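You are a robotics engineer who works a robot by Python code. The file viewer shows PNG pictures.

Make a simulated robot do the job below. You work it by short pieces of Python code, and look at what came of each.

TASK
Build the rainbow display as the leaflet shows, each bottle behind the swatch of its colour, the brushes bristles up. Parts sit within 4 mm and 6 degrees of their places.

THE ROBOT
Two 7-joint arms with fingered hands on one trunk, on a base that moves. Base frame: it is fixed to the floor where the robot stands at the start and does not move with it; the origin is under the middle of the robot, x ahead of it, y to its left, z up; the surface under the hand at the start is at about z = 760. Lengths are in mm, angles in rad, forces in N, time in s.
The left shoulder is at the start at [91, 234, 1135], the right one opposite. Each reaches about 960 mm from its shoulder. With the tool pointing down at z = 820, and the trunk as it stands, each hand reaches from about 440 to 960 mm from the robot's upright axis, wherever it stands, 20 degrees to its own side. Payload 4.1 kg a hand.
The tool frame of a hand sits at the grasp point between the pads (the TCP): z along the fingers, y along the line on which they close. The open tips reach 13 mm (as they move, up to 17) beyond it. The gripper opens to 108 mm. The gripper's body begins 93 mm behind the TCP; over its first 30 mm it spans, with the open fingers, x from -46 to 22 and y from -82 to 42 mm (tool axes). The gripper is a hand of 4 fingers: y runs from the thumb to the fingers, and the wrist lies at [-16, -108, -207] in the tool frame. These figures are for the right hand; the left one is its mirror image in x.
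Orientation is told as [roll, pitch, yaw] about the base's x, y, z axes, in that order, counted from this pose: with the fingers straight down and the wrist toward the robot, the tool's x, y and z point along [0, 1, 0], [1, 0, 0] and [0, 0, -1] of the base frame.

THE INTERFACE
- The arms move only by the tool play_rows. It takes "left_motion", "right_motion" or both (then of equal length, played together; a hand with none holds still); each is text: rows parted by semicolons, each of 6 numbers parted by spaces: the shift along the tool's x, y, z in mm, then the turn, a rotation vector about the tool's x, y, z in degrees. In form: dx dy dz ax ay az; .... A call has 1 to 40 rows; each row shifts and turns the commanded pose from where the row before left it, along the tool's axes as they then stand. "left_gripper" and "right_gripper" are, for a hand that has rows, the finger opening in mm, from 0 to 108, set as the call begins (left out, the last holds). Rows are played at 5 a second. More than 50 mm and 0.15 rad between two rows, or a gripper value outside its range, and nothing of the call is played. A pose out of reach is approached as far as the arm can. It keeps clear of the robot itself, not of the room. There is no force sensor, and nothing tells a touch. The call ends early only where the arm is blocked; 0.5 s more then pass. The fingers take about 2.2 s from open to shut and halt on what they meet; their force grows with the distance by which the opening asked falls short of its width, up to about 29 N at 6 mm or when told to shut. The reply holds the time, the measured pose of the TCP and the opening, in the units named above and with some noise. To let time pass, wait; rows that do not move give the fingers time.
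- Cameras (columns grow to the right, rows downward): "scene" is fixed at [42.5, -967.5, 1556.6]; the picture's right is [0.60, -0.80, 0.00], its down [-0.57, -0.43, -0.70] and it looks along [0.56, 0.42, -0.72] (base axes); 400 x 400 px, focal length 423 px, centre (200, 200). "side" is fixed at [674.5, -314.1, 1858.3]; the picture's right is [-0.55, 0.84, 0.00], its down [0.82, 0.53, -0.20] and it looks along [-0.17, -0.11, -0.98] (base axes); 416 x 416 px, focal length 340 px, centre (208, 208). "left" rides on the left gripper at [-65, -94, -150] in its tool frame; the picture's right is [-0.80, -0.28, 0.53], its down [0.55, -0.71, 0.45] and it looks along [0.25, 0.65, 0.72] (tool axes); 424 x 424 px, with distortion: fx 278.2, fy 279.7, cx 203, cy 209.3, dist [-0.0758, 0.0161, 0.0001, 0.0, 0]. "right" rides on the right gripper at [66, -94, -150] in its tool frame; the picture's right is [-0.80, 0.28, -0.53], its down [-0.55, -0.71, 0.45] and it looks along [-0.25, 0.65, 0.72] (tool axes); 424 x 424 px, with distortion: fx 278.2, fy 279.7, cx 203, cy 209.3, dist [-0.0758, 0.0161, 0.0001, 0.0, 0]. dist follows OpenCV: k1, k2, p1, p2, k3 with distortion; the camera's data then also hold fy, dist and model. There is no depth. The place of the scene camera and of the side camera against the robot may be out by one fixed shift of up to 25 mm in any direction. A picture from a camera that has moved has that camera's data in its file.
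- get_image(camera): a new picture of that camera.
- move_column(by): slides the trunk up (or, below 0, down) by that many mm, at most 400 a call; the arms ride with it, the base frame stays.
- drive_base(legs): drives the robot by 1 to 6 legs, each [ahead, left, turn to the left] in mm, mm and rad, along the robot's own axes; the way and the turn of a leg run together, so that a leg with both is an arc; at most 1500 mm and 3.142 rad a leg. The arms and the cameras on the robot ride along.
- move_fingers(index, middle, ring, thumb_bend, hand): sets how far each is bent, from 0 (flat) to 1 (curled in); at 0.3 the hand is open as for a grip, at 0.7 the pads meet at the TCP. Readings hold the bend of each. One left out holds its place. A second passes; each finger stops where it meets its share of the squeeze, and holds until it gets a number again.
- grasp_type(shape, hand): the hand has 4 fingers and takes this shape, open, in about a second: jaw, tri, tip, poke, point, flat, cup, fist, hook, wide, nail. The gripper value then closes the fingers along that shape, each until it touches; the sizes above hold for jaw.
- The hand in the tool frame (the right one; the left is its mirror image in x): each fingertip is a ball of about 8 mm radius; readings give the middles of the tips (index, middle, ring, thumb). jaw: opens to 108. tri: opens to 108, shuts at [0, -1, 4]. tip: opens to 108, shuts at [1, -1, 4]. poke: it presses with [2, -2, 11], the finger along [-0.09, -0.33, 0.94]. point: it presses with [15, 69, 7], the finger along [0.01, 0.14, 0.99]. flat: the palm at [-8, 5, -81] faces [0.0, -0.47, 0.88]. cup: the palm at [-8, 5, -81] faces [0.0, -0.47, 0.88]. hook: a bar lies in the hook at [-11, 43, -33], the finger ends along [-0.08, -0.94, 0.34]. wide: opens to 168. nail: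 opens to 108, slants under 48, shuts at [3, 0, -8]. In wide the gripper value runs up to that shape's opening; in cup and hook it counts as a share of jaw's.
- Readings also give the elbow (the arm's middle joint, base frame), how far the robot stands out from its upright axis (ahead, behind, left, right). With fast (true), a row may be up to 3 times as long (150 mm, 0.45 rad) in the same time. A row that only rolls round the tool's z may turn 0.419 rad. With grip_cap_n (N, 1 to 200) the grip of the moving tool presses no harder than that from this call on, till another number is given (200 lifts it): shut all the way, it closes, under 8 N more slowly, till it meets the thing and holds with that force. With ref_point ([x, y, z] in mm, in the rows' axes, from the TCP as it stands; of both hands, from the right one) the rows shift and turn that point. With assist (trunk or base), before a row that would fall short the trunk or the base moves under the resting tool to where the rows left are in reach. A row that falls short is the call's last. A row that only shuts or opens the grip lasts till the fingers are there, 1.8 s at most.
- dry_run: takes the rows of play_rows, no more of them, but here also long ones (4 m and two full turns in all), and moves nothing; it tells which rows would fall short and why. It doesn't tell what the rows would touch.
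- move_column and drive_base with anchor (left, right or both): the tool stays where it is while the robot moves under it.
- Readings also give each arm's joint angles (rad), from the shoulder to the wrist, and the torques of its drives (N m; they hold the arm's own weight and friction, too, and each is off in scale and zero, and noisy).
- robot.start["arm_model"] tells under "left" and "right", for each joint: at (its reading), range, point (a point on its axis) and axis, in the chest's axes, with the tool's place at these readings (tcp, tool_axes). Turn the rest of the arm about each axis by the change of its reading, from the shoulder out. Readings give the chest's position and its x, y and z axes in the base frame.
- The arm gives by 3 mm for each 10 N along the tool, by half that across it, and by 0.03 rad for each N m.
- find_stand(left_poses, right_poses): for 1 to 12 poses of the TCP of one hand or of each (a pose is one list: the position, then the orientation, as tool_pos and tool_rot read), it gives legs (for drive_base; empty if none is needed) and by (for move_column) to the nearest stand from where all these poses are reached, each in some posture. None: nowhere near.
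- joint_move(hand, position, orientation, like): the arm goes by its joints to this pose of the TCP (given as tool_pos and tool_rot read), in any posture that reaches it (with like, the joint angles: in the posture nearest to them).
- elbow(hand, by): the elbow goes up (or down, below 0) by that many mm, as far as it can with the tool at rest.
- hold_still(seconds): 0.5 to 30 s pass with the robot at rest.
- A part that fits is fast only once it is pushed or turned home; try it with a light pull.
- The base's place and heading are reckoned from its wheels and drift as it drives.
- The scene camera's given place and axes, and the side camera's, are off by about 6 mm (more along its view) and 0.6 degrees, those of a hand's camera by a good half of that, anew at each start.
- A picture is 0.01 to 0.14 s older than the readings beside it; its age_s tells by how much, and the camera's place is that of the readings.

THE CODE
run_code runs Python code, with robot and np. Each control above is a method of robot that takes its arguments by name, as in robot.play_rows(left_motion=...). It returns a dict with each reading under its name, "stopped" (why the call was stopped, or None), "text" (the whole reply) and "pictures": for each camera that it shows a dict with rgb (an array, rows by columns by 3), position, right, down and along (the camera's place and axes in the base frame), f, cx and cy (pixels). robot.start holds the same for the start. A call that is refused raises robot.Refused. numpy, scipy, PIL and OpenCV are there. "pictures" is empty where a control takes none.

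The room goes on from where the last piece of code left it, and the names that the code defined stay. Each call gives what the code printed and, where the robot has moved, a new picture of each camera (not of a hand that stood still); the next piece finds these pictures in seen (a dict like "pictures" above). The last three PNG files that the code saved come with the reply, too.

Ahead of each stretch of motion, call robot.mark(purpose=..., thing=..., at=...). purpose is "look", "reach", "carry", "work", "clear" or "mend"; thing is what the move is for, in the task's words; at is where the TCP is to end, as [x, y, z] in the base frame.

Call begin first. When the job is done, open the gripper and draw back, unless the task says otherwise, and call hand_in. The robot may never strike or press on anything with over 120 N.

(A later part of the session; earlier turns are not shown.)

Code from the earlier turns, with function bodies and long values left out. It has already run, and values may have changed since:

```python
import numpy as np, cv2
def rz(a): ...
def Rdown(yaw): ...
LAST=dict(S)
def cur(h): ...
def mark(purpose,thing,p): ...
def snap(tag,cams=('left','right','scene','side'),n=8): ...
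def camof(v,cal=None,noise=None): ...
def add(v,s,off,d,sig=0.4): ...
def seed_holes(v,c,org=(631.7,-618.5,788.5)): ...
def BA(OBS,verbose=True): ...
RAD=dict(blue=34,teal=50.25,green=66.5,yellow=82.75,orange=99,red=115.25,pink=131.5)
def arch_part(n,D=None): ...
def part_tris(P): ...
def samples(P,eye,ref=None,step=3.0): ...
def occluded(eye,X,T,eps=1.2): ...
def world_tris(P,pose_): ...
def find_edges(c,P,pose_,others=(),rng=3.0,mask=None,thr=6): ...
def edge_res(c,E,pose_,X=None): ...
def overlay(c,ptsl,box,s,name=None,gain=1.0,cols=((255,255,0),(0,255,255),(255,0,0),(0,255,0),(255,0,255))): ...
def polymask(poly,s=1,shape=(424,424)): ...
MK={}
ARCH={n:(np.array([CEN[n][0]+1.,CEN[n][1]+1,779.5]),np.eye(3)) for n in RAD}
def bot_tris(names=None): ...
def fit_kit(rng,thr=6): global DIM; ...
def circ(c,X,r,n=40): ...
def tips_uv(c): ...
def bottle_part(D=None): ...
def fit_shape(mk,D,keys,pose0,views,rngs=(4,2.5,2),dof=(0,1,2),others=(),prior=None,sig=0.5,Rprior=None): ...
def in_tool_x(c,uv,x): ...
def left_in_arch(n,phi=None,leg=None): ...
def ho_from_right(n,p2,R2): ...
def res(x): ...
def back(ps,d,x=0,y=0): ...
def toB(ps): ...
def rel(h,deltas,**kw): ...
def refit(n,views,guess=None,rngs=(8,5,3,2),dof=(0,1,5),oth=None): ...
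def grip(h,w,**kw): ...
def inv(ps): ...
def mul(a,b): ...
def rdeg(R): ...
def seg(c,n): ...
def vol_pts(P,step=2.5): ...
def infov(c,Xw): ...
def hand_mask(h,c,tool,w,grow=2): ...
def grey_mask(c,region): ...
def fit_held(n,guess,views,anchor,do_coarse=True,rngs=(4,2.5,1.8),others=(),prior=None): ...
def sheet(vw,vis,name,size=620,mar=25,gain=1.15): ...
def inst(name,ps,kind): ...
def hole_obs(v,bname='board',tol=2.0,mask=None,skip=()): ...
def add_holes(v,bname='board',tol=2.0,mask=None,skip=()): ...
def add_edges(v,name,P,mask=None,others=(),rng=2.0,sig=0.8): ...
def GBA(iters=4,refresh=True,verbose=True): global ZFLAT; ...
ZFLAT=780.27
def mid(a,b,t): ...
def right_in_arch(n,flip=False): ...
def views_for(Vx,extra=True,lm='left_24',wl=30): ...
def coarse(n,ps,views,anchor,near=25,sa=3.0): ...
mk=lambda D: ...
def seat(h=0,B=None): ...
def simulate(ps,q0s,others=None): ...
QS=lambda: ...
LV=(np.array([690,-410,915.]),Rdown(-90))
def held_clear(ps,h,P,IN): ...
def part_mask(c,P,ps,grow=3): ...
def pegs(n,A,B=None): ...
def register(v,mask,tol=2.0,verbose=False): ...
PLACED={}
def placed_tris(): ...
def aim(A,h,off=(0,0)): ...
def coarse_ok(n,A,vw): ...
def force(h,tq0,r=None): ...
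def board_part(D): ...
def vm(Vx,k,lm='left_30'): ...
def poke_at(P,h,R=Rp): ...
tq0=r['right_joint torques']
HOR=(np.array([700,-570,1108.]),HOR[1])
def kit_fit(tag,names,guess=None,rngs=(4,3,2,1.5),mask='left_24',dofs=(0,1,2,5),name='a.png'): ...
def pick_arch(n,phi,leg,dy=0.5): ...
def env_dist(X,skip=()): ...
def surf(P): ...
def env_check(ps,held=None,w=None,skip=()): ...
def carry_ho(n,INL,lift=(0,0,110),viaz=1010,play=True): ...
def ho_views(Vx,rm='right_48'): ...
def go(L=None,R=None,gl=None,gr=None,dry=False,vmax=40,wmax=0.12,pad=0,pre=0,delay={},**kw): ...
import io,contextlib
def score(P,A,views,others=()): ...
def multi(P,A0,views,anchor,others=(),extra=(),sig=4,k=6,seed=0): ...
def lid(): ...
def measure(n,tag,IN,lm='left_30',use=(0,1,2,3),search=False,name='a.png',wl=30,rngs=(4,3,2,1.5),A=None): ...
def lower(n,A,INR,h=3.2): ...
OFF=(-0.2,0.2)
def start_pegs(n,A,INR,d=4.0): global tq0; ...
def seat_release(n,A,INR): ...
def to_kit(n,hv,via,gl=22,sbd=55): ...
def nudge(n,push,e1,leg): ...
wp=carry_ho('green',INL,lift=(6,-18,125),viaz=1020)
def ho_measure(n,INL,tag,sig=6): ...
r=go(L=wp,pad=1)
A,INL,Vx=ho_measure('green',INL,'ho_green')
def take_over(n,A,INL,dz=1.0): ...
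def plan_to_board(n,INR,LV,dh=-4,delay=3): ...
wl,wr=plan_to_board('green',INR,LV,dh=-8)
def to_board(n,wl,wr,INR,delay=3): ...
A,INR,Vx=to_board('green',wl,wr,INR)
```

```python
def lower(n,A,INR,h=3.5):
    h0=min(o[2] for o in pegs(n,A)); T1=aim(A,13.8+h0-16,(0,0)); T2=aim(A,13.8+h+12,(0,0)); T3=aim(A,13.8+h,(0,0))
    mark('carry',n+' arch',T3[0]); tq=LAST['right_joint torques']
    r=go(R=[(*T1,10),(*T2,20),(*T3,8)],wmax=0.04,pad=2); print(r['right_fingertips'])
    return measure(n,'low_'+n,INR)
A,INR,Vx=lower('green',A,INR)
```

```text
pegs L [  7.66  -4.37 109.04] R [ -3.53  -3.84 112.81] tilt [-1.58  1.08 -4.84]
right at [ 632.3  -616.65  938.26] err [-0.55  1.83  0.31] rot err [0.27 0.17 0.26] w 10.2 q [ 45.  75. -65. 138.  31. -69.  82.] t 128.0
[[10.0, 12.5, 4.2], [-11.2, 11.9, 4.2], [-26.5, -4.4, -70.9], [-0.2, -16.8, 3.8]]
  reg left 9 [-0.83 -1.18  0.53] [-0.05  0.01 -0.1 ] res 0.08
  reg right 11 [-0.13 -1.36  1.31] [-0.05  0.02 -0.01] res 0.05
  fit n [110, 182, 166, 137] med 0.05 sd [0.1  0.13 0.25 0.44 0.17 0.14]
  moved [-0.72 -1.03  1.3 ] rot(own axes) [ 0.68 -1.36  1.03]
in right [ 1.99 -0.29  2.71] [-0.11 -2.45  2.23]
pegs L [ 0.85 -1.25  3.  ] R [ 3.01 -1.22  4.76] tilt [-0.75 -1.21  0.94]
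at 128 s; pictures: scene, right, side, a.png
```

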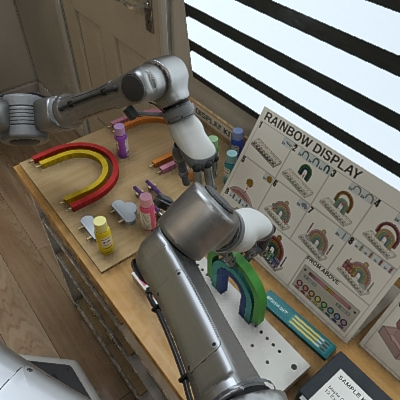

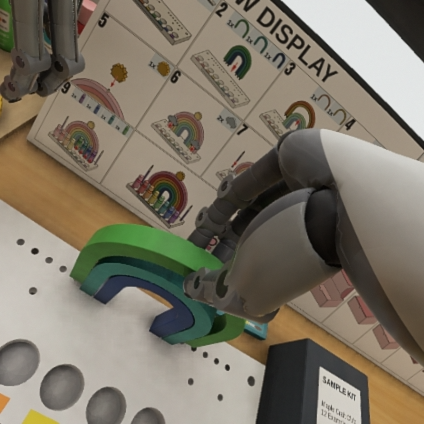

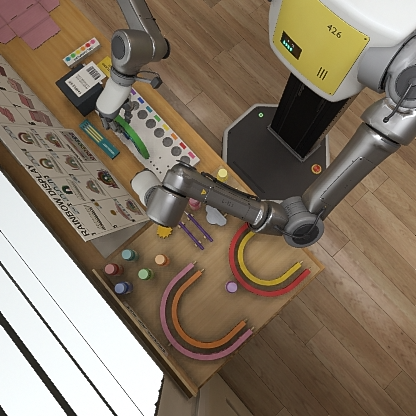

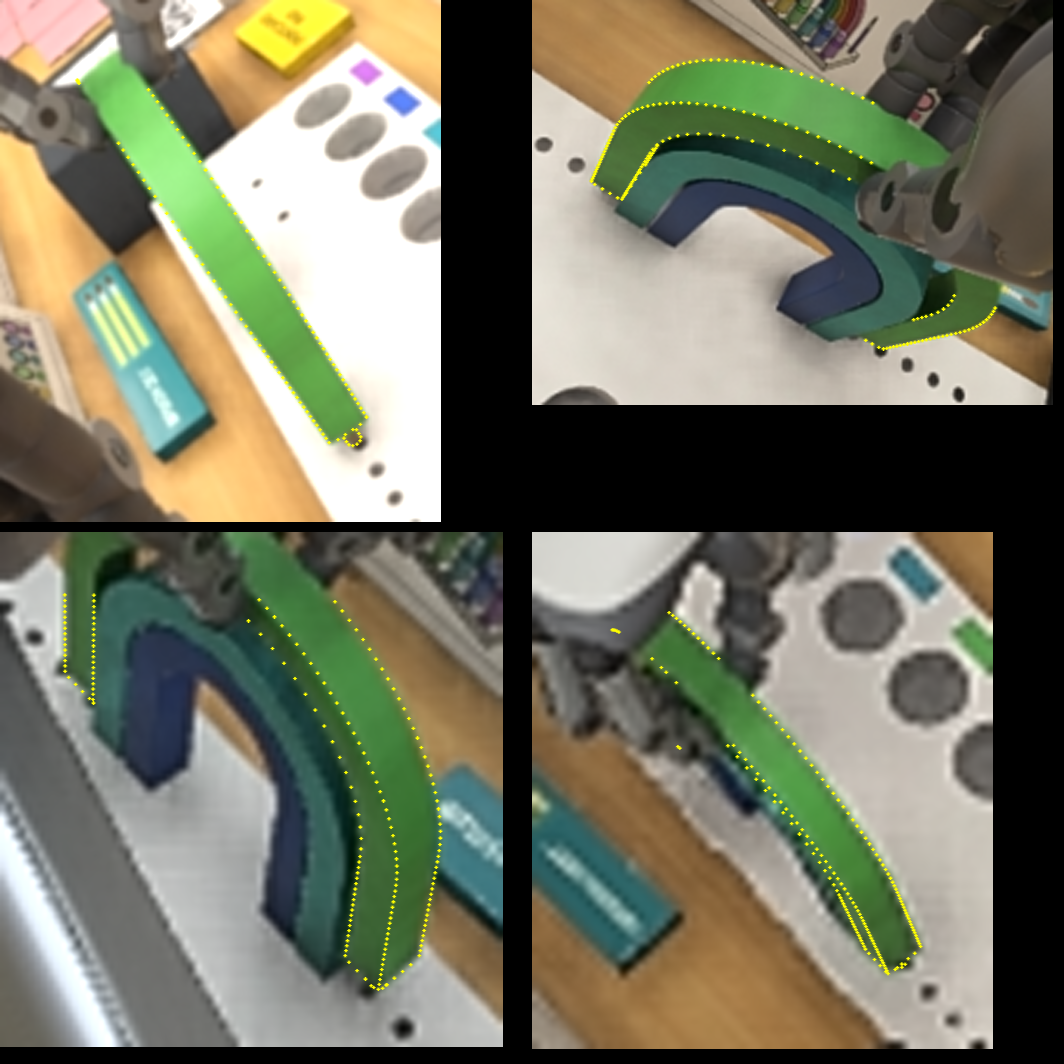

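```python
A,INR,Vx=start_pegs('green',A,INR)
```

```text
pegs L [ 0.85 -1.25  3.  ] R [ 3.01 -1.22  4.76] tilt [-0.75 -1.21  0.94]
right at [ 634.45 -616.38  930.  ] err [ 1.18  0.73 -0.41] rot err [-0.23 -0.38  0.07] w 10.1 q [ 45.  75. -65. 137.  31. -69.  82.] t 130.1
[[10.0, 12.5, 4.2], [-11.6, 10.8, 3.7], [-26.5, -4.4, -70.9], [-0.2, -16.8, 3.8]] [ 1.06  0.24 -2.13]
  reg left 9 [-0.87 -1.21  0.48] [-0.06  0.01 -0.09] res 0.07
  reg right 11 [-0.73 -0.65  1.78] [-0.04  0.03  0.01] res 0.03
  fit n [161, 201, 173, 150] med 0.06 sd [0.08 0.12 0.23 0.36 0.14 0.12]
  moved [-1.02 -1.03  2.12] rot(own axes) [-0.55  0.6   0.5 ]
in right [ 1.65 -0.55  2.36] [ 0.46 -2.89  2.8 ]
pegs L [ 0.17 -0.41 -4.35] R [-0.92 -0.39 -2.79] tilt [-0.67  0.2  -0.47]
at 130 s; pictures: scene, right, side, a.png
```

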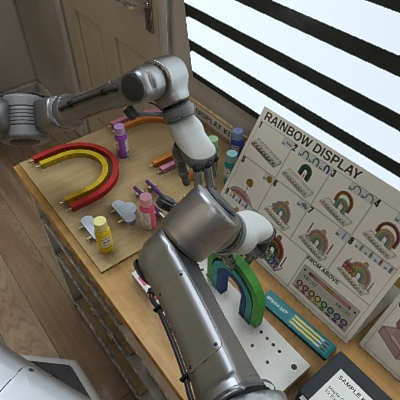

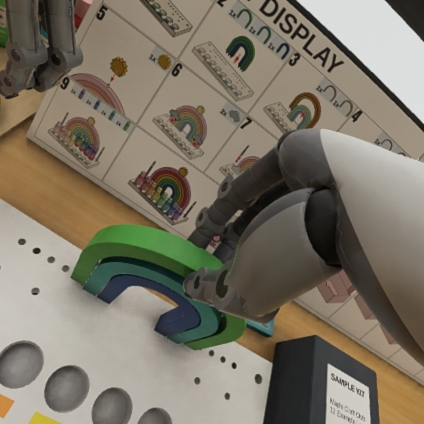

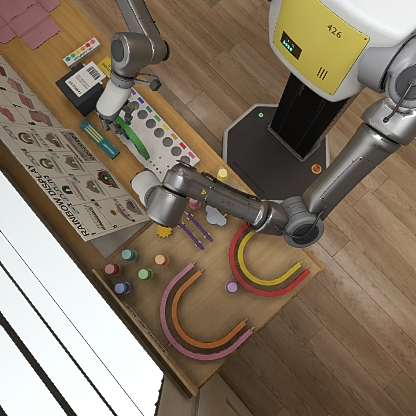

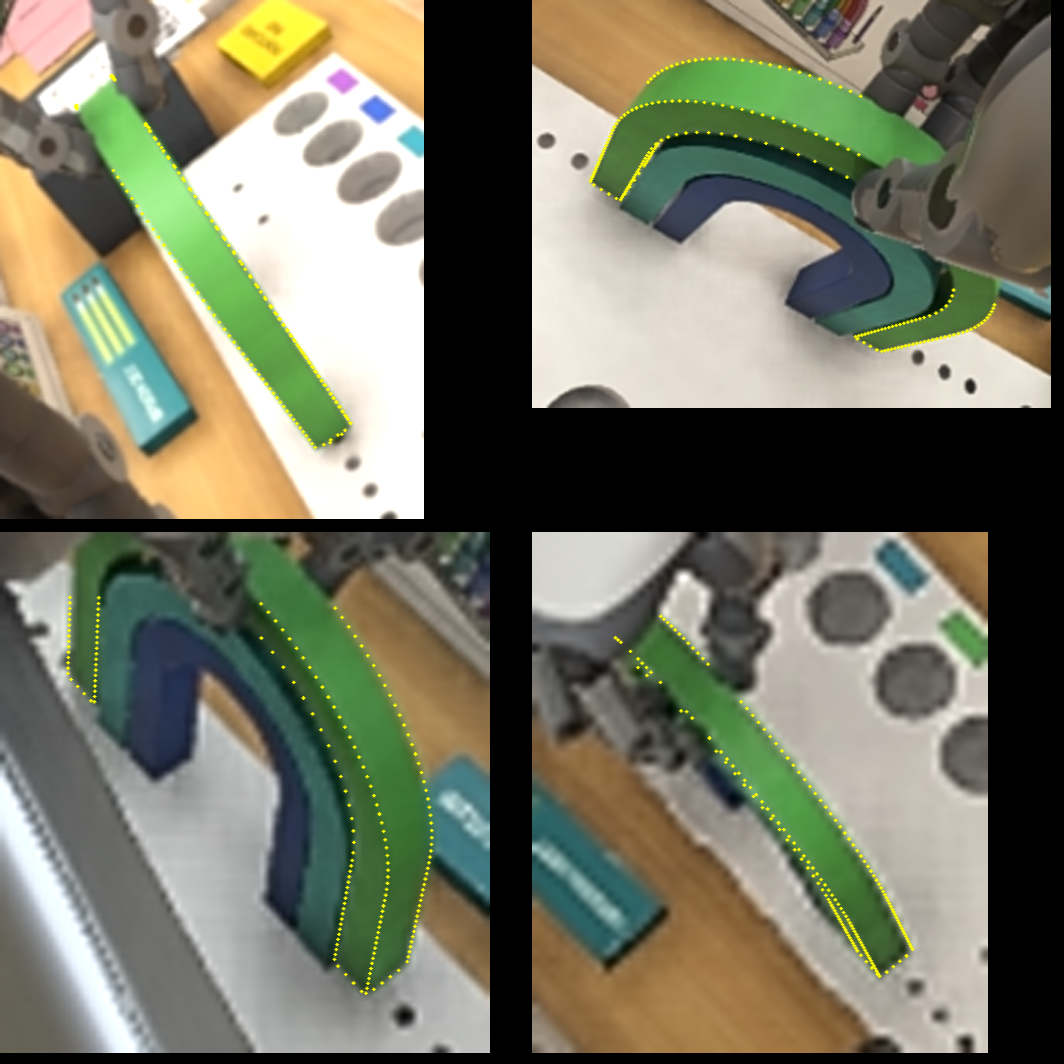

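```python
def seat_release(n,A,INR,press=2.8):
    T=aim(A,0.9-press,OFF)
    r=go(R=[(*T,4)],wmax=0.02,pad=1); print(force('right',tq0))
    A,IN2,Vx=measure(n,'seat_'+n,INR,A=seat(1))
    z=[o[2] for o in pegs(n,A)]
    if max(z)>-11.5: print('NOT SEATED'); return A
    p,Rm=cur('right'); mark('clear',n+' arch',p+[0,0,32])
    r=rel('right',[(0,0,0.6),(0,0,0),(0,0,0),(0,0,2),(0,0,10),(0,0,14),(0,0,6),(0,0,0)],right_gripper=48)
    MK['right_shut']=MK['right_48']
    try: A,_,Vx=measure(n,'done_'+n,INR,A=A)
    finally: MK['right_shut']=MK['right_shut0']
    PLACED[n]=(arch_part(n),A); return A
A=seat_release('green',A,INR)
```

```text
right at [ 633.17 -617.7   921.48] err [-0.93 -0.25  3.61] rot err [ 0.18  0.16 -0.39] w 10.4 q [ 43.  74. -65. 136.  30. -67.  83.] t 131.8
[2.22 1.04 3.83]
  reg left 8 [-0.95 -1.01  0.67] [-0.05  0.01 -0.06] res 0.05
  reg right 11 [-0.53 -0.21  0.93] [-0.02  0.02  0.02] res 0.04
  fit n [112, 200, 176, 151] med 0.04 sd [0.09 0.12 0.22 0.38 0.15 0.13]
  moved [-0.69  0.16 -0.11] rot(own axes) [-0.46 -0.16 -0.07]
in right [ 1.38 -0.33  2.32] [ 0.14 -3.03  2.87]
pegs L [  0.24   0.32 -12.83] R [ -0.84   0.32 -12.98] tilt [ 0.07 -0.16 -0.46]
pegs L [  0.24   0.32 -12.83] R [ -0.84   0.32 -12.98] tilt [ 0.07 -0.16 -0.46]
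right at [ 632.53 -619.32  950.53] w 48.5 tips [[9.0, 32.2, 4.1], [-10.9, 31.4, 3.4], [-27.7, -7.1, -59.4], [-3.0, -31.9, 3.8]] tq [16.7, 9.57, 10.8, 0.65, -2.0, 0.33, -0.19] t 134.9
  reg left 8 [-0.98 -1.15  0.72] [-0.05  0.01 -0.1 ] res 0.05
  reg right 11 [0.16 0.93 1.96] [ 0.01  0.   -0.06] res 0.06
  fit n [136, 211, 194, 160] med 0.04 sd [0.09 0.13 0.24 0.45 0.14 0.13]
  moved [ 0.14  0.15 -0.01] rot(own axes) [0.39 0.26 0.19]
in right [ 0.37 -0.39 32.4 ] [ 0.39 -3.23  2.92]
pegs L [ -0.72   0.   -13.06] R [ -0.9    0.   -12.78] tilt [-0.12  0.1  -0.08]
at 135 s; pictures: scene, right, side, a.png
```

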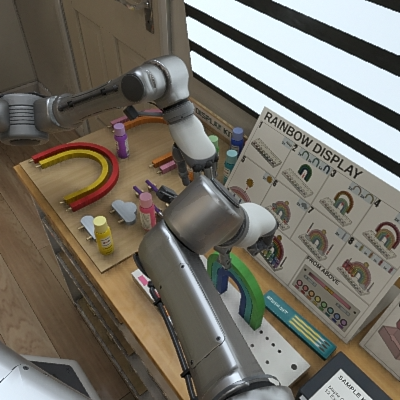

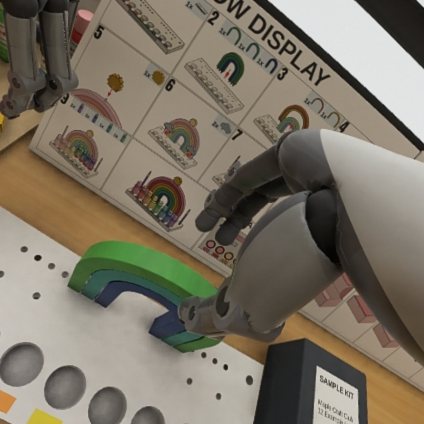

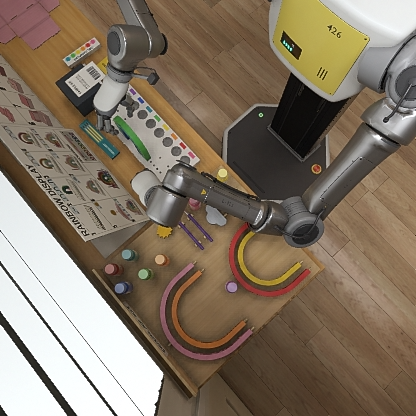

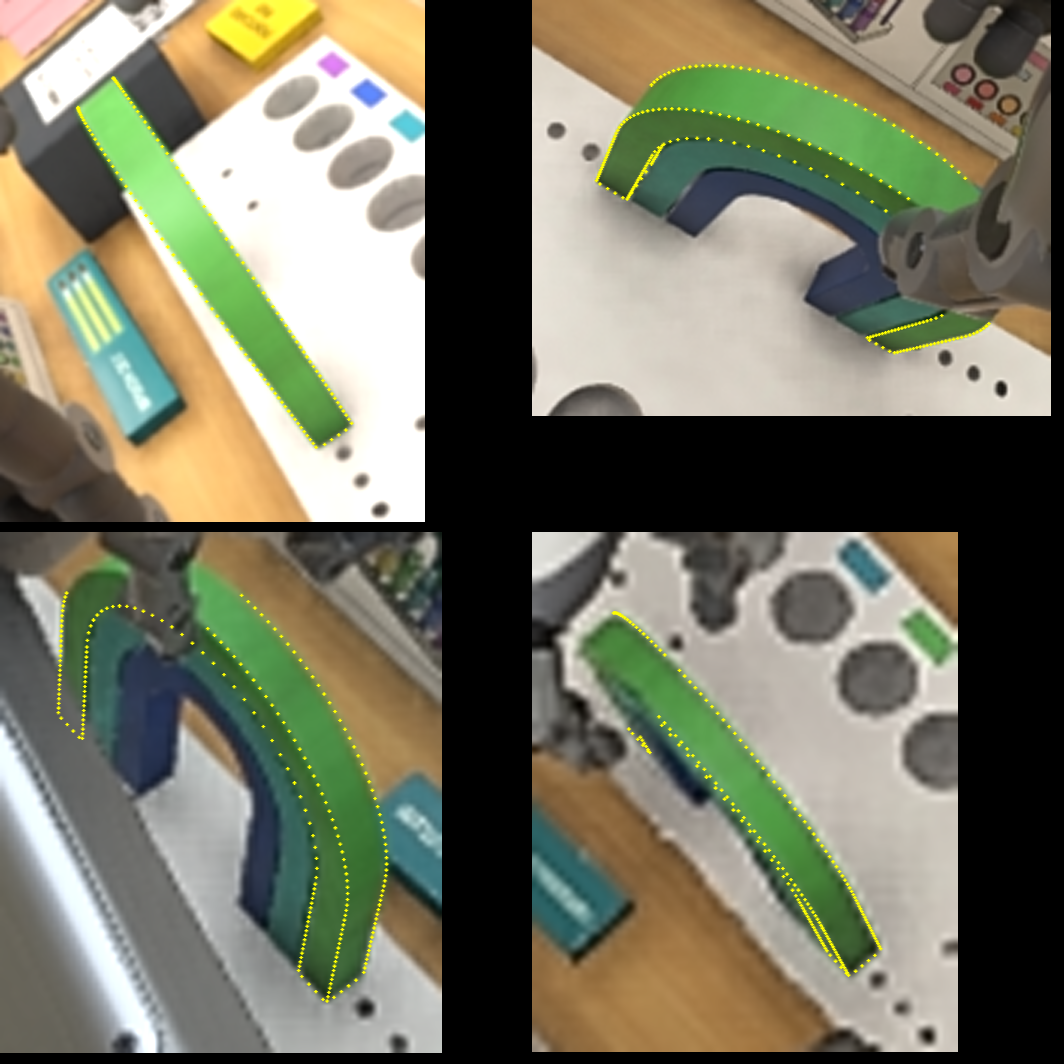

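```python
HOR=(np.array([700,-560,1125.]),HOR[1])
hv=(ARCH['yellow'][0]*[1,1,0]+[12,20,825],Rdown(-90))
to_kit('yellow',hv,[([620,-200,930],Rdown(-90)),([575,-55,885],Rdown(-90))])
Vx,c=kit_fit('hov_yellow',['yellow','red'],rngs=(7,5,3,2,1.5))
```

```text
14 rows; every row is in reach
arm-arm clearance [151, 178, 215, 253, 292, 330, 350, 350, 350, 350, 350, 349, 349, 349]
 env left hand (40, 'b_pink', 3) held (1000000000.0,)
 env right hand (23, 'p_green', 0) held (1000000000.0,)
left at [573.19 -41.26 824.21] err [ 1.08 -1.26 -0.79] rot err [-0.03  0.03 -0.2 ] w 20.0 q [ 12.  47.  -9. 114.  84. -91. -56.] t 138.9
right at [ 711.26 -597.08 1164.16] err [0.55 0.31 0.27] rot err [-0.06  0.07 -0.27] w 48.6 q [ 72.  74. -47. 111.  99. -84. 106.] t 138.9
[[-8.3, 18.1, 4.4], [9.1, 17.8, 4.4], [26.9, -6.8, -60.3], [0.5, -19.5, 4.3]]
  fit n [221] med 0.17 sd [0.1  0.07 0.17 0.13]
yellow [563.02 -58.86 778.3 ] [2.91 1.14 0.63] -2.5815159026589893
  fit n [203] med 0.08 sd [0.17 0.1  0.16 0.2 ]
red [559.93 -56.   778.01] [ 1.78 -0.82 -0.  ] -0.07655349454130203
at 139 s; pictures: scene, right, left, side, a.png
```

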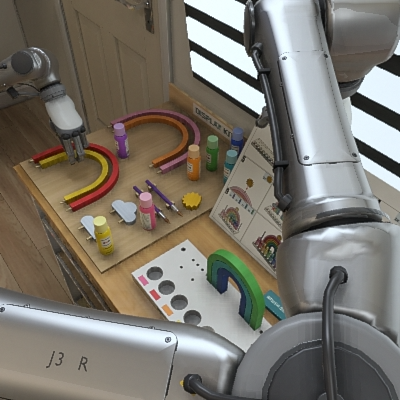

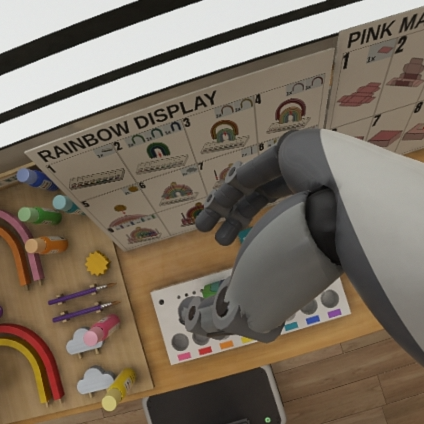

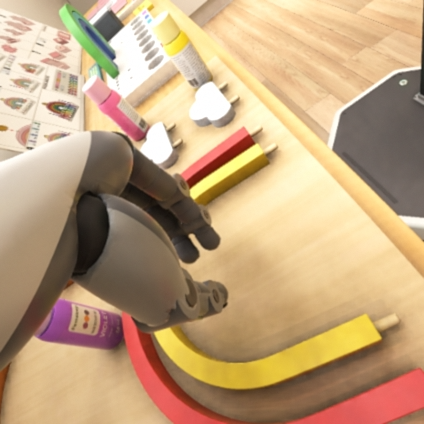

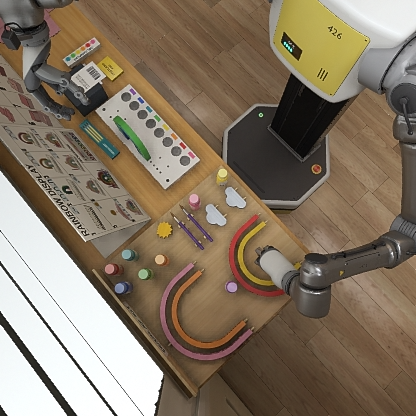

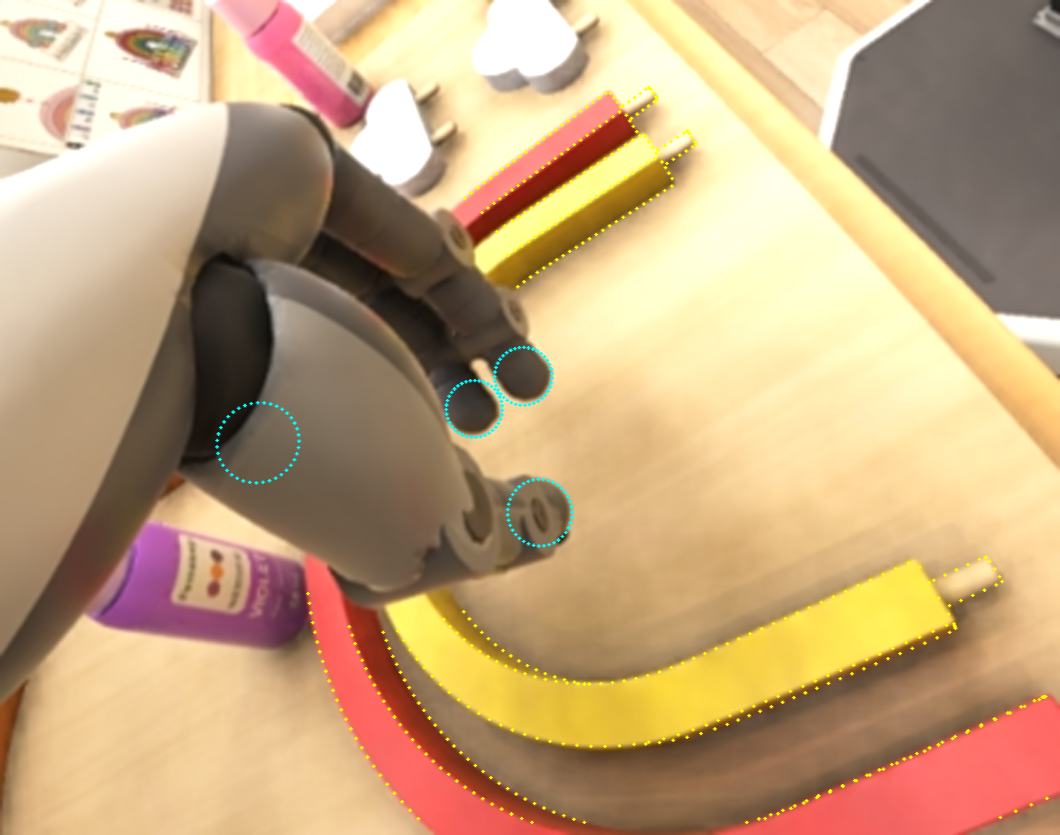

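```python
def nudge(n,push,e1,leg):
    c=ARCH[n][0]; r_=RAD[n]; z=c[2]+8.7+3.3-2.5; Rm=Rdown(-90); ty=-LAST['left_fingertips'][3][1]
    vc=c[1]+np.sqrt((r_-7.2-8.2)**2-max(e1+1,0)**2)-ty
    end=np.array([c[0]-leg,c[1]+push-r_+1.5,c[2]+26.5])
    return [([c[0]+e1,vc-9,z+8],Rm,16),([c[0]+e1,vc-6,z],Rm,8),([c[0]+e1,vc+push,z],Rm,7),([c[0]+e1,vc+push,z+0.01],Rm,0.02),([c[0]+e1-3,vc+push-14,z+21],Rm,14),(end+[0,0,4],Rm,32),(end,Rm,8)]
wl=nudge('yellow',18.5,25,13)
mark('reach','yellow arch',wl[-1][0])
r=go(L=wl,pad=1)
Vx,c=kit_fit('gap_yellow',['yellow','red'],guess={'yellow':(ARCH['yellow'][0]+[0,18,0],rz(-1))},rngs=(9,6,4,3,2,1.5))
```

```text
left at [ 547.8  -123.83  804.3 ] err [-2.22 -2.21 -0.49] rot err [-0.1   0.13  0.29] w 20.9 q [ 11.  41. -17. 121.  75. -88. -47.] t 142.2
  fit n [132] med 0.11 sd [0.29 0.44 0.56 0.33]
yellow [565.65 -40.86 777.7 ] [ 2.63 18.   -0.59] -3.9110558771160076
  fit n [116] med 0.06 sd [0.53 0.74 0.67 0.43]
red [557.92 -54.86 777.43] [-2.01  1.13 -0.59] -0.16233025743980906
at 142 s; pictures: scene, left, side, a.png
```

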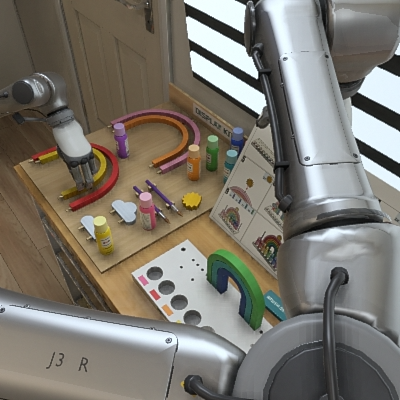

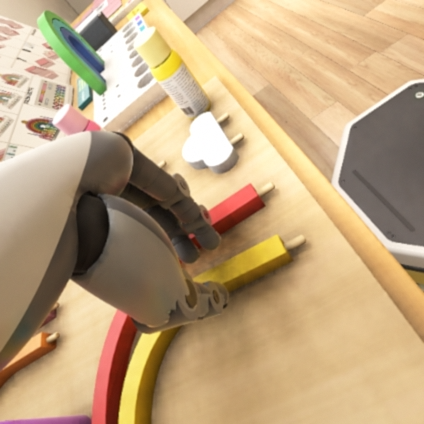

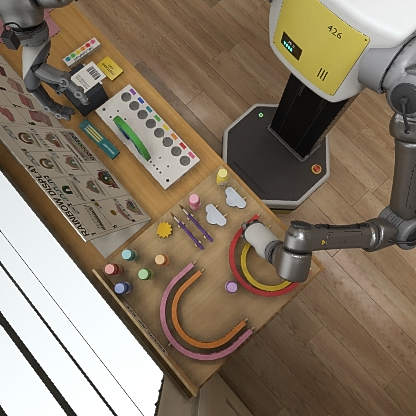

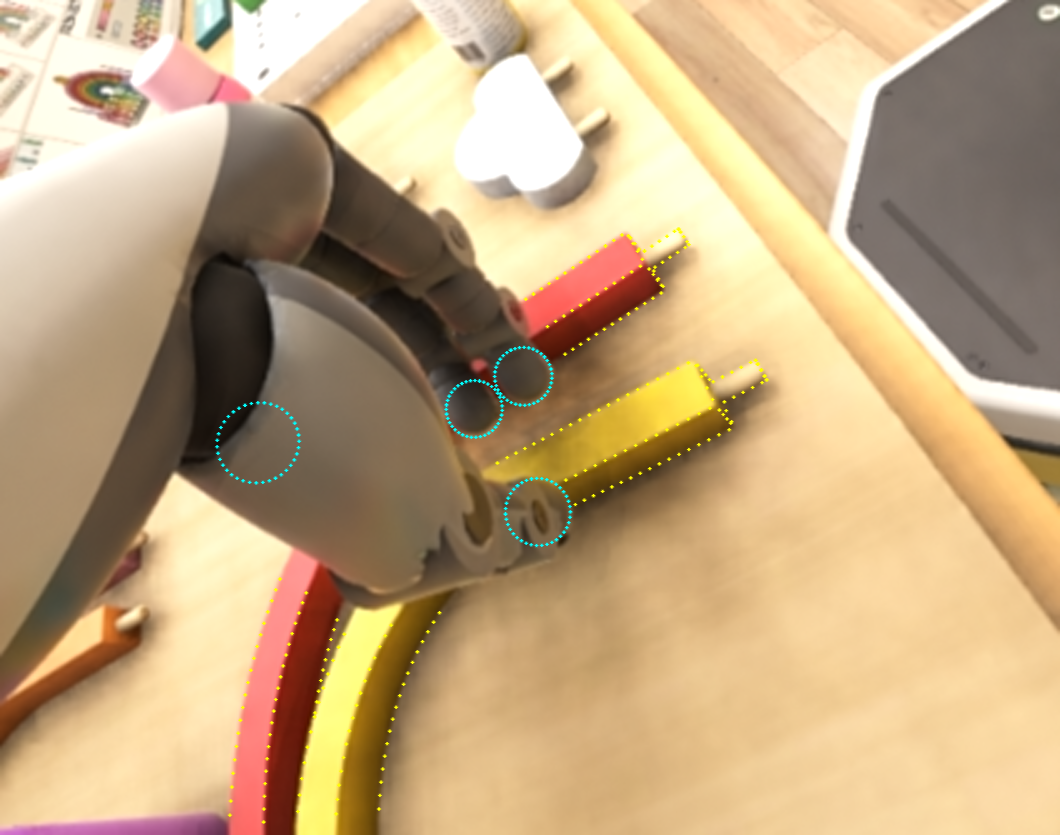

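```python
INL=pick_arch('yellow',-90,14,dy=0.5)
del ARCH['yellow']
wp=carry_ho('yellow',INL,lift=(-12,-12,125),viaz=1030)
```

```text
left at [ 546.04 -119.98  784.16] err [-0.03  1.99  1.15] rot err [-0.34 -0.07  0.18] w 21.0 q [ 11.  41. -18. 118.  76. -87. -53.] t 143.6
[[-8.3, 18.1, 4.4], [9.1, 17.8, 4.4], [26.9, -6.8, -60.3], [0.3, -19.8, 2.8]]
left w 9.5 tips [[-6.8, 14.7, 3.5], [13.4, 10.8, 3.0], [26.7, -7.8, -65.4], [-1.1, -12.0, 2.6]] at [ 545.85 -120.24  783.79] t 145.0
  fit n [58] med 0.19 sd [1.86 1.94 2.76 4.45 2.25 2.04]
  moved [  0.75 -11.59 -17.9 ] rot(own axes) [10.21 -3.75  3.33]
grasp point in left [ 1.84 13.61 19.07] [10.56  3.76 -3.17]
17 rows; every row is in reach
arm-arm clearance [350, 350, 350, 350, 350, 350, 349, 340, 304, 270, 239, 211, 187, 166, 148, 129, 123]
 env left hand (104, 'b_purple', 0) held (40, 'b_purple', 0)
held: clearance, lowest z [(594, 756), (575, 784), (554, 816), (532, 846), (502, 873), (463, 894), (416, 912), (369, 930), (322, 948), (277, 962), (233, 972), (191, 976), (151, 977), (113, 977), (76, 977), (47, 978), (38, 979)]
at 145 s; pictures: scene, left, side, a.png
```

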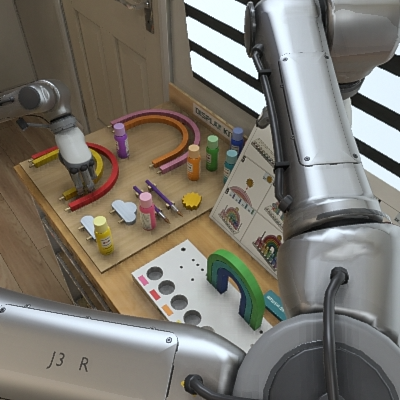

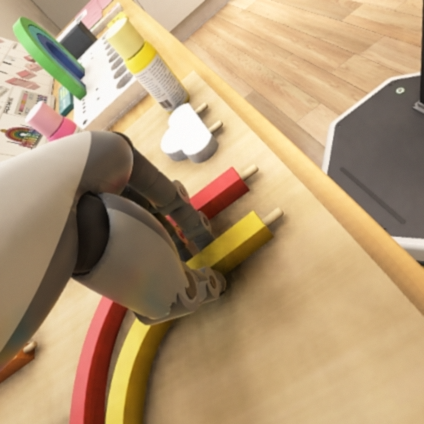

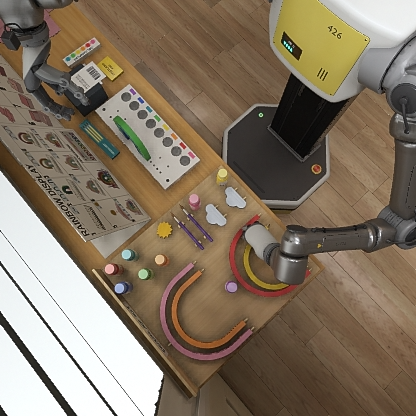

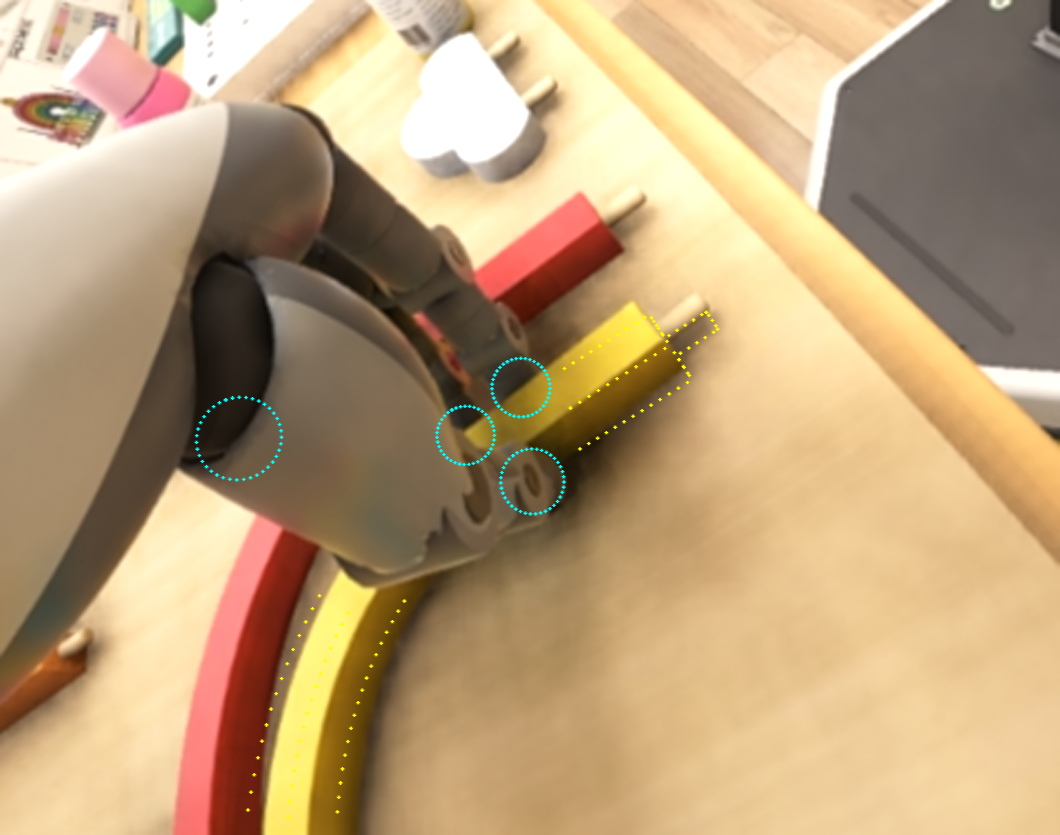

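```python
def flat_search(n,c,g,anchor,mask='left_shut',oth=(),yaws=(0,4,-4,8,-8,12,-12)):
    P=arch_part(n); a=np.array(anchor,float); aw=g[0]+g[1]@a; out=[]
    for y in yaws:
        R=rz(y)@g[1]
        with contextlib.redirect_stdout(io.StringIO()):
            ps,_,_=fit_shape(lambda D:P,{},[],(aw-R@a,R),[(c,MK[mask])],rngs=(8,5,3,2),dof=(0,1,5),others=oth)
        out.append((score(P,ps,[(c,MK[mask])],oth),ps))
    out.sort(key=lambda t:-t[0]); print('  scores',[round(s) for s,_ in out],out[0][1][0],rdeg(out[0][1][1])); return out[0][1]
Vx=snap('grip_yellow',('left','side','scene')); c=camof(Vx['left'])
gp=left_in_arch('yellow',-90,14)
g=mul(c['tool'],inv(gp)); g=(np.r_[g[0][:2],ZFLAT+0.3],rz(rdeg(g[1])[2]))
A=flat_search('yellow',c,g,gp[0])
A,vis=fit_held('yellow',A,[(c,MK['left_shut']),(camof(Vx['side']),None),(camof(Vx['scene']),None)],gp[0],do_coarse=False,rngs=(3,2,1.5))
print(A[0],rdeg(A[1]))
vr=refit('red',[(c,MK['left_shut']),(camof(Vx['side']),None),(camof(Vx['scene']),None)],oth=['red'])
overlay(c,[vis[0],vr[0]],(0,90,424,424),2.5,'a.png',1.1)
INL=mul(inv(c['tool']),A); e=mul(INL,gp); print('grasp point in left',e[0],rdeg(e[1]))
wp=carry_ho('yellow',INL,lift=(-12,-12,125),viaz=1030)
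```

```text
scores [37, 37, 21, 18, 12, 12, 7] [557.57 -38.75 778.34] [0.   0.   2.08]
  fit n [104, 249, 314] med 0.1 sd [0.14 0.15 0.18 0.3  0.24 0.18]
  moved [-0.01  0.71  0.64] rot(own axes) [-0.32 -0.75  0.74]
[556.56 -37.93 778.7 ] [-0.3  -0.76  2.82]
  fit n [126, 438, 425] med 0.14 sd [0.11 0.12 0.12]
red [557.74 -53.92 777.43] [-0.18  0.94  0.  ] [ 0.01 -0.   -1.16]
grasp point in left [ 0.78  0.95 -0.18] [ 0.07  0.77 -6.58]
18 rows; every row is in reach
arm-arm clearance [350, 350, 350, 350, 350, 350, 349, 349, 313, 279, 248, 220, 197, 178, 164, 148, 137, 132]
 env left hand (94, 'p_green', 17) held (47, 'b_purple', 0)
held: clearance, lowest z [(596, 776), (582, 797), (562, 829), (542, 860), (516, 887), (480, 909), (437, 926), (391, 944), (345, 961), (299, 975), (256, 984), (214, 989), (174, 988), (136, 985), (100, 982), (65, 980), (45, 979), (38, 979)]
at 145 s; pictures: scene, side, a.png
```

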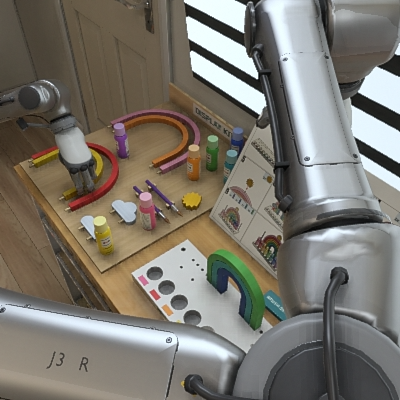

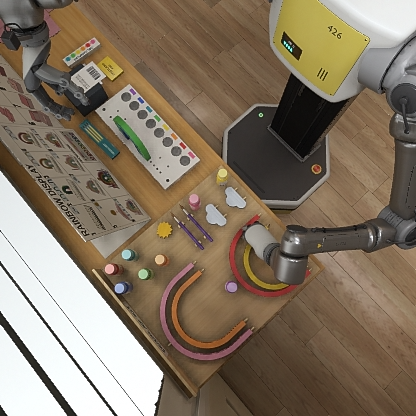

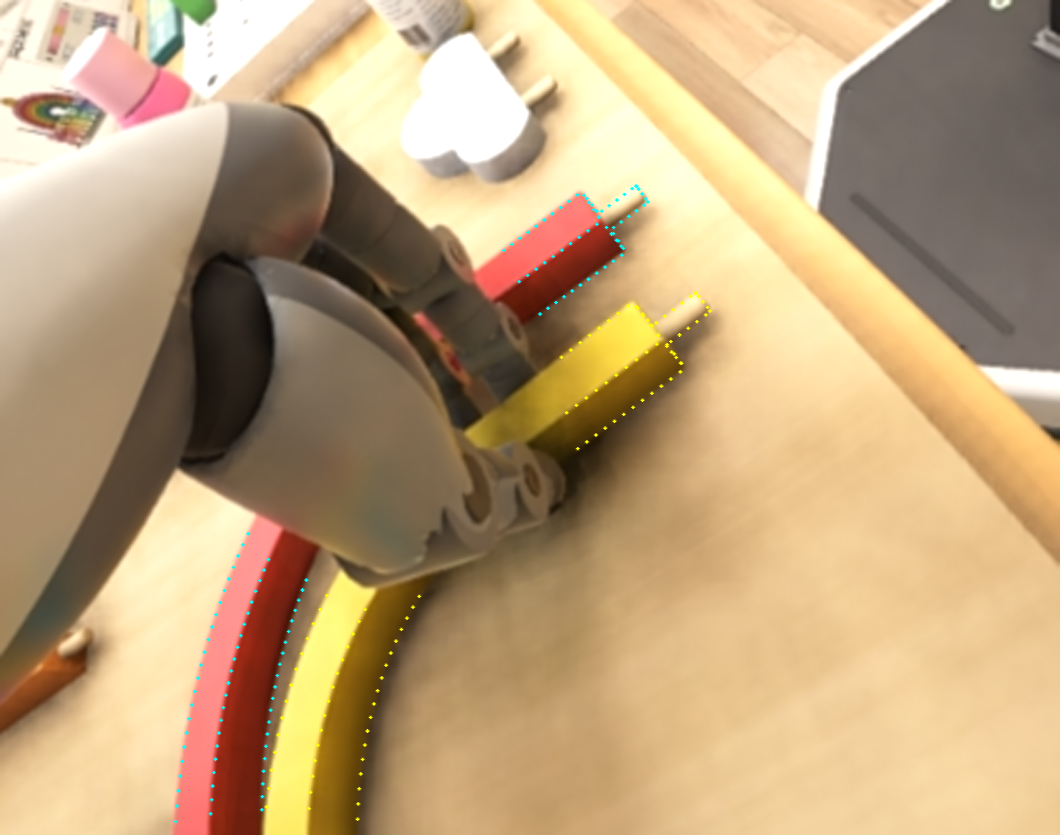

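```python
mark('carry','yellow arch',wp[-1][0])
r=go(L=wp,pad=1); print(r['left_fingertips'])
A,INL,Vx=ho_measure('yellow',INL,'ho_yellow')
```

```text
left at [ 614.54 -539.04 1024.08] err [-3.02 -1.4  -3.09] rot err [0.22 0.05 0.02] w 9.7 q [ 58.  13. -49. 118.  58. -83. -76.] t 150.0
[[-6.6, 12.7, 4.1], [12.6, 10.0, 3.5], [26.4, -5.4, -70.8], [-0.3, -12.0, 1.8]]
  scores [102, 102, 102, 102, 39, 28, 20]
  fit n [104, 181, 234, 333] med 0.08 sd [0.08 0.16 0.19 0.28 0.13 0.16]
  moved [-0.09  0.62  0.57] rot(own axes) [-0.09  0.24 -0.03]
droop [-0.52  1.27 -0.65]
apex in right [-4.63  1.7  55.96] [1.56 0.67 0.27]
at 150 s; pictures: scene, left, side, a.png
```

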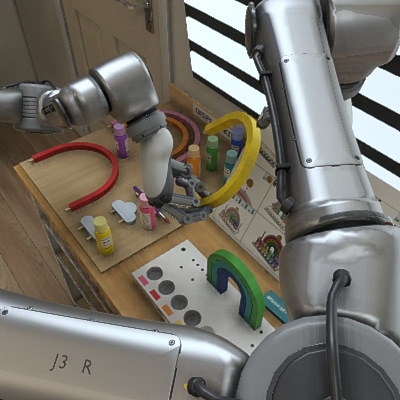

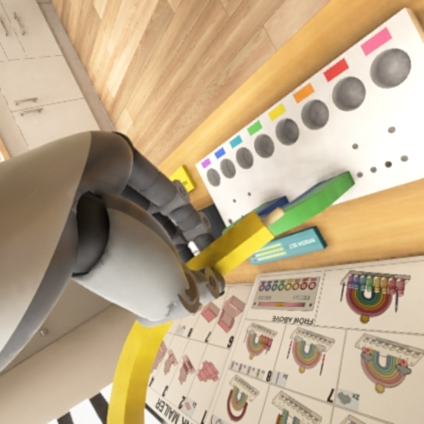

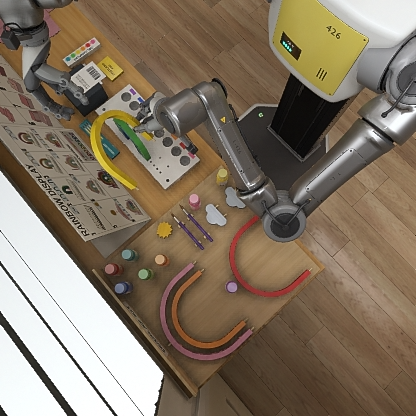

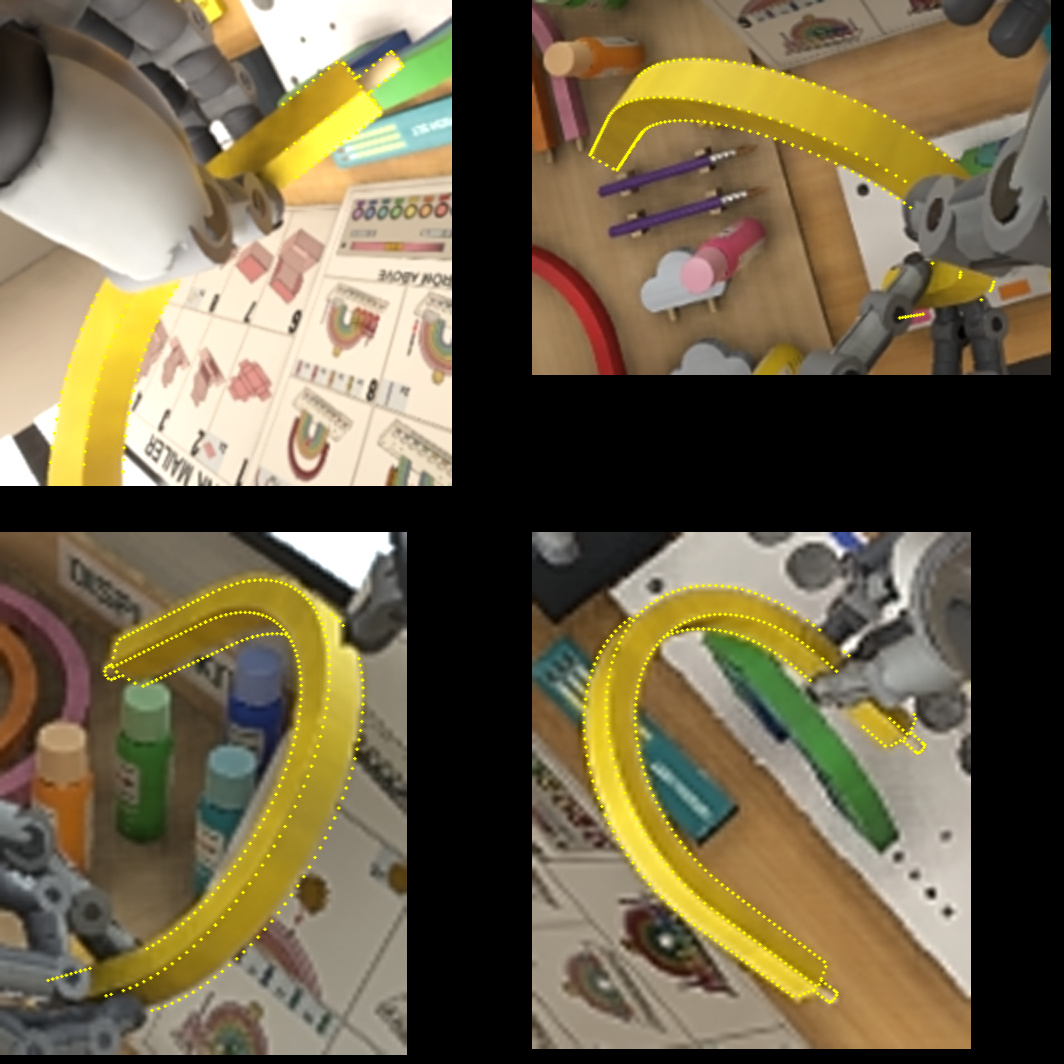

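```python
INR=take_over('yellow',A,INL)
LV=(np.array([690,-395,915.]),Rdown(-90))
wl,wr=plan_to_board('yellow',INR,LV,dh=-10,delay=4)
```

```text
5 rows; every row is in reach
right at [ 698.89 -561.99 1122.15] err [0.38 1.03 2.54] rot err [-0.04 -0.22 -0.07] w 36.6 q [ 70.  73. -50. 117.  96. -79. 112.] t 152.3
right w 14.3 tips [[9.2, 12.8, 4.1], [-8.1, 13.9, 3.8], [-25.9, -7.3, -60.8], [0.5, -17.3, 3.3]] at [ 699.   -562.26 1121.71] t 153.8
  fit n [108, 143, 185, 287] med 0.08 sd [0.07 0.15 0.17 0.25 0.12 0.14]
  moved [-4.8  -5.63  2.24] rot(own axes) [ 1.86  0.65 -3.69]
in right [-7.67 -1.35 -4.54] [ 0.73  3.55 -1.8 ]
20 rows; every row is in reach
arm-arm clearance [78, 78, 78, 79, 83, 90, 101, 112, 115, 111, 109, 110, 114, 122, 134, 147, 155, 164, 168, 169]
 env left hand (66, 'b_pink', 19) held (1000000000.0,)
 env right hand (131, 'p_green', 19) held (24, 'p_green', 13)
held: clearance, lowest z [(9, 979), (9, 979), (9, 979), (11, 979), (11, 979), (23, 979), (34, 979), (35, 977), (44, 971), (60, 962), (75, 955), (68, 950), (48, 946), (28, 943), (28, 941), (53, 942), (73, 944), (88, 935), (93, 919), (94, 914)]
at 154 s; pictures: scene, right, side, a.png
```

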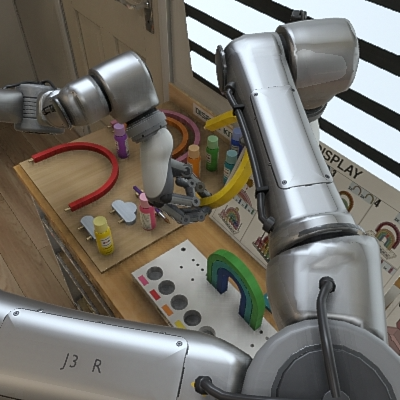

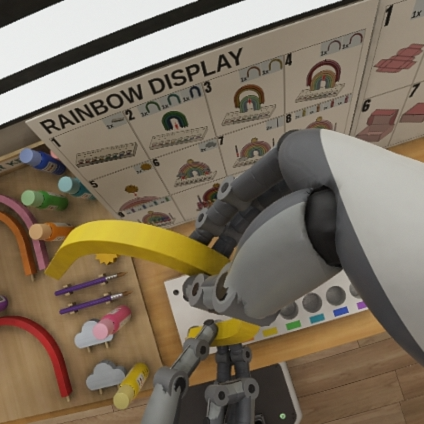

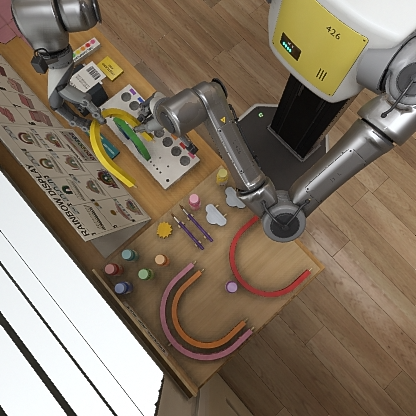

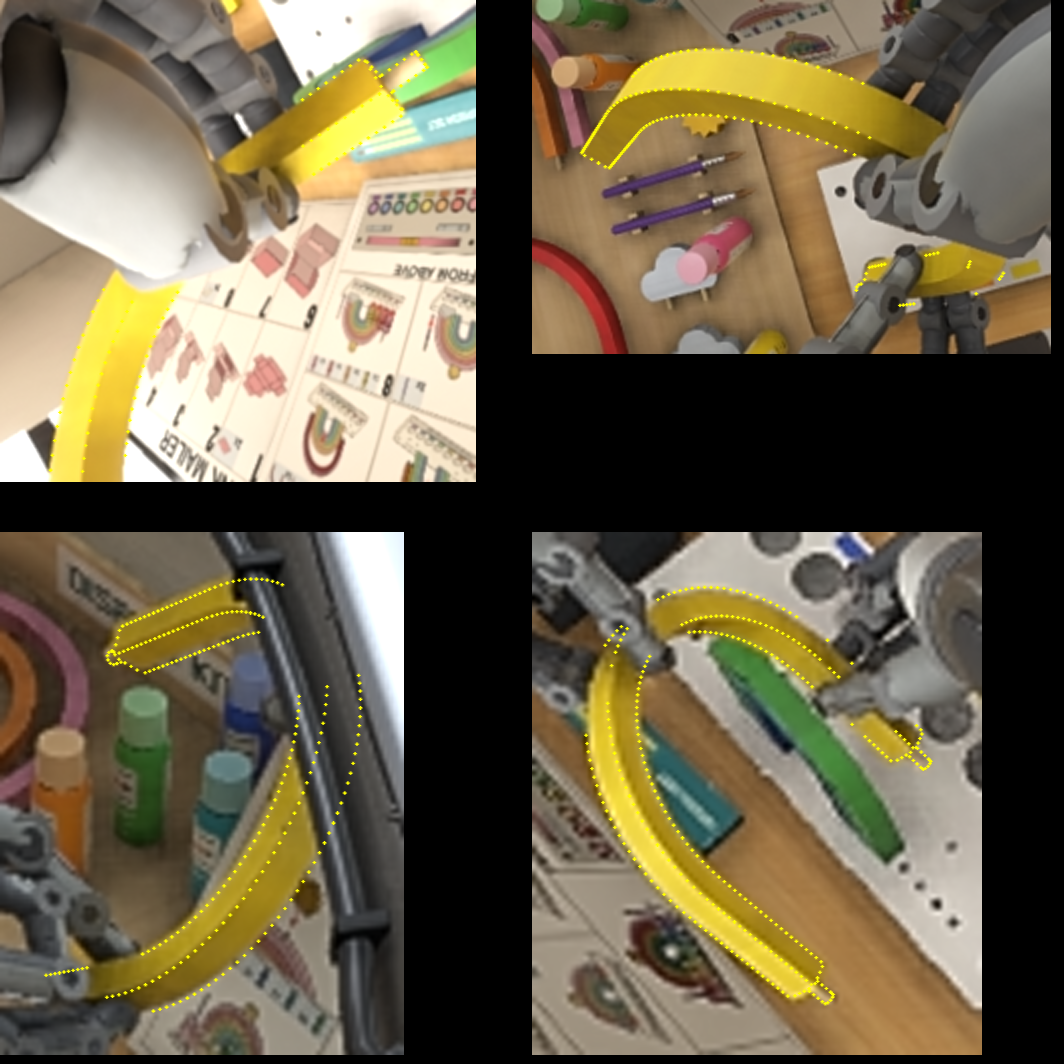

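```python
def contact_r(n,IN,h='right'):
    I=inv(IN); o=[]
    for k in(0,1,3):
        q=I[0]+I[1]@np.array(LAST[h+'_fingertips'][k]); o.append([np.hypot(max(q[0],0),q[1])-RAD[n],q[1],q[2]])
    print('tips: radial offset, along, normal\n',np.array(o)); return np.array(o)
contact_r('yellow',INR)
```

```text
tips: radial offset, along, normal
 [[ -4.74  16.35 -14.78]
 [ -5.09  -0.92 -15.33]
 [ -5.07   8.66  15.59]]
at 154 s; pictures: none, as the robot has not moved
```

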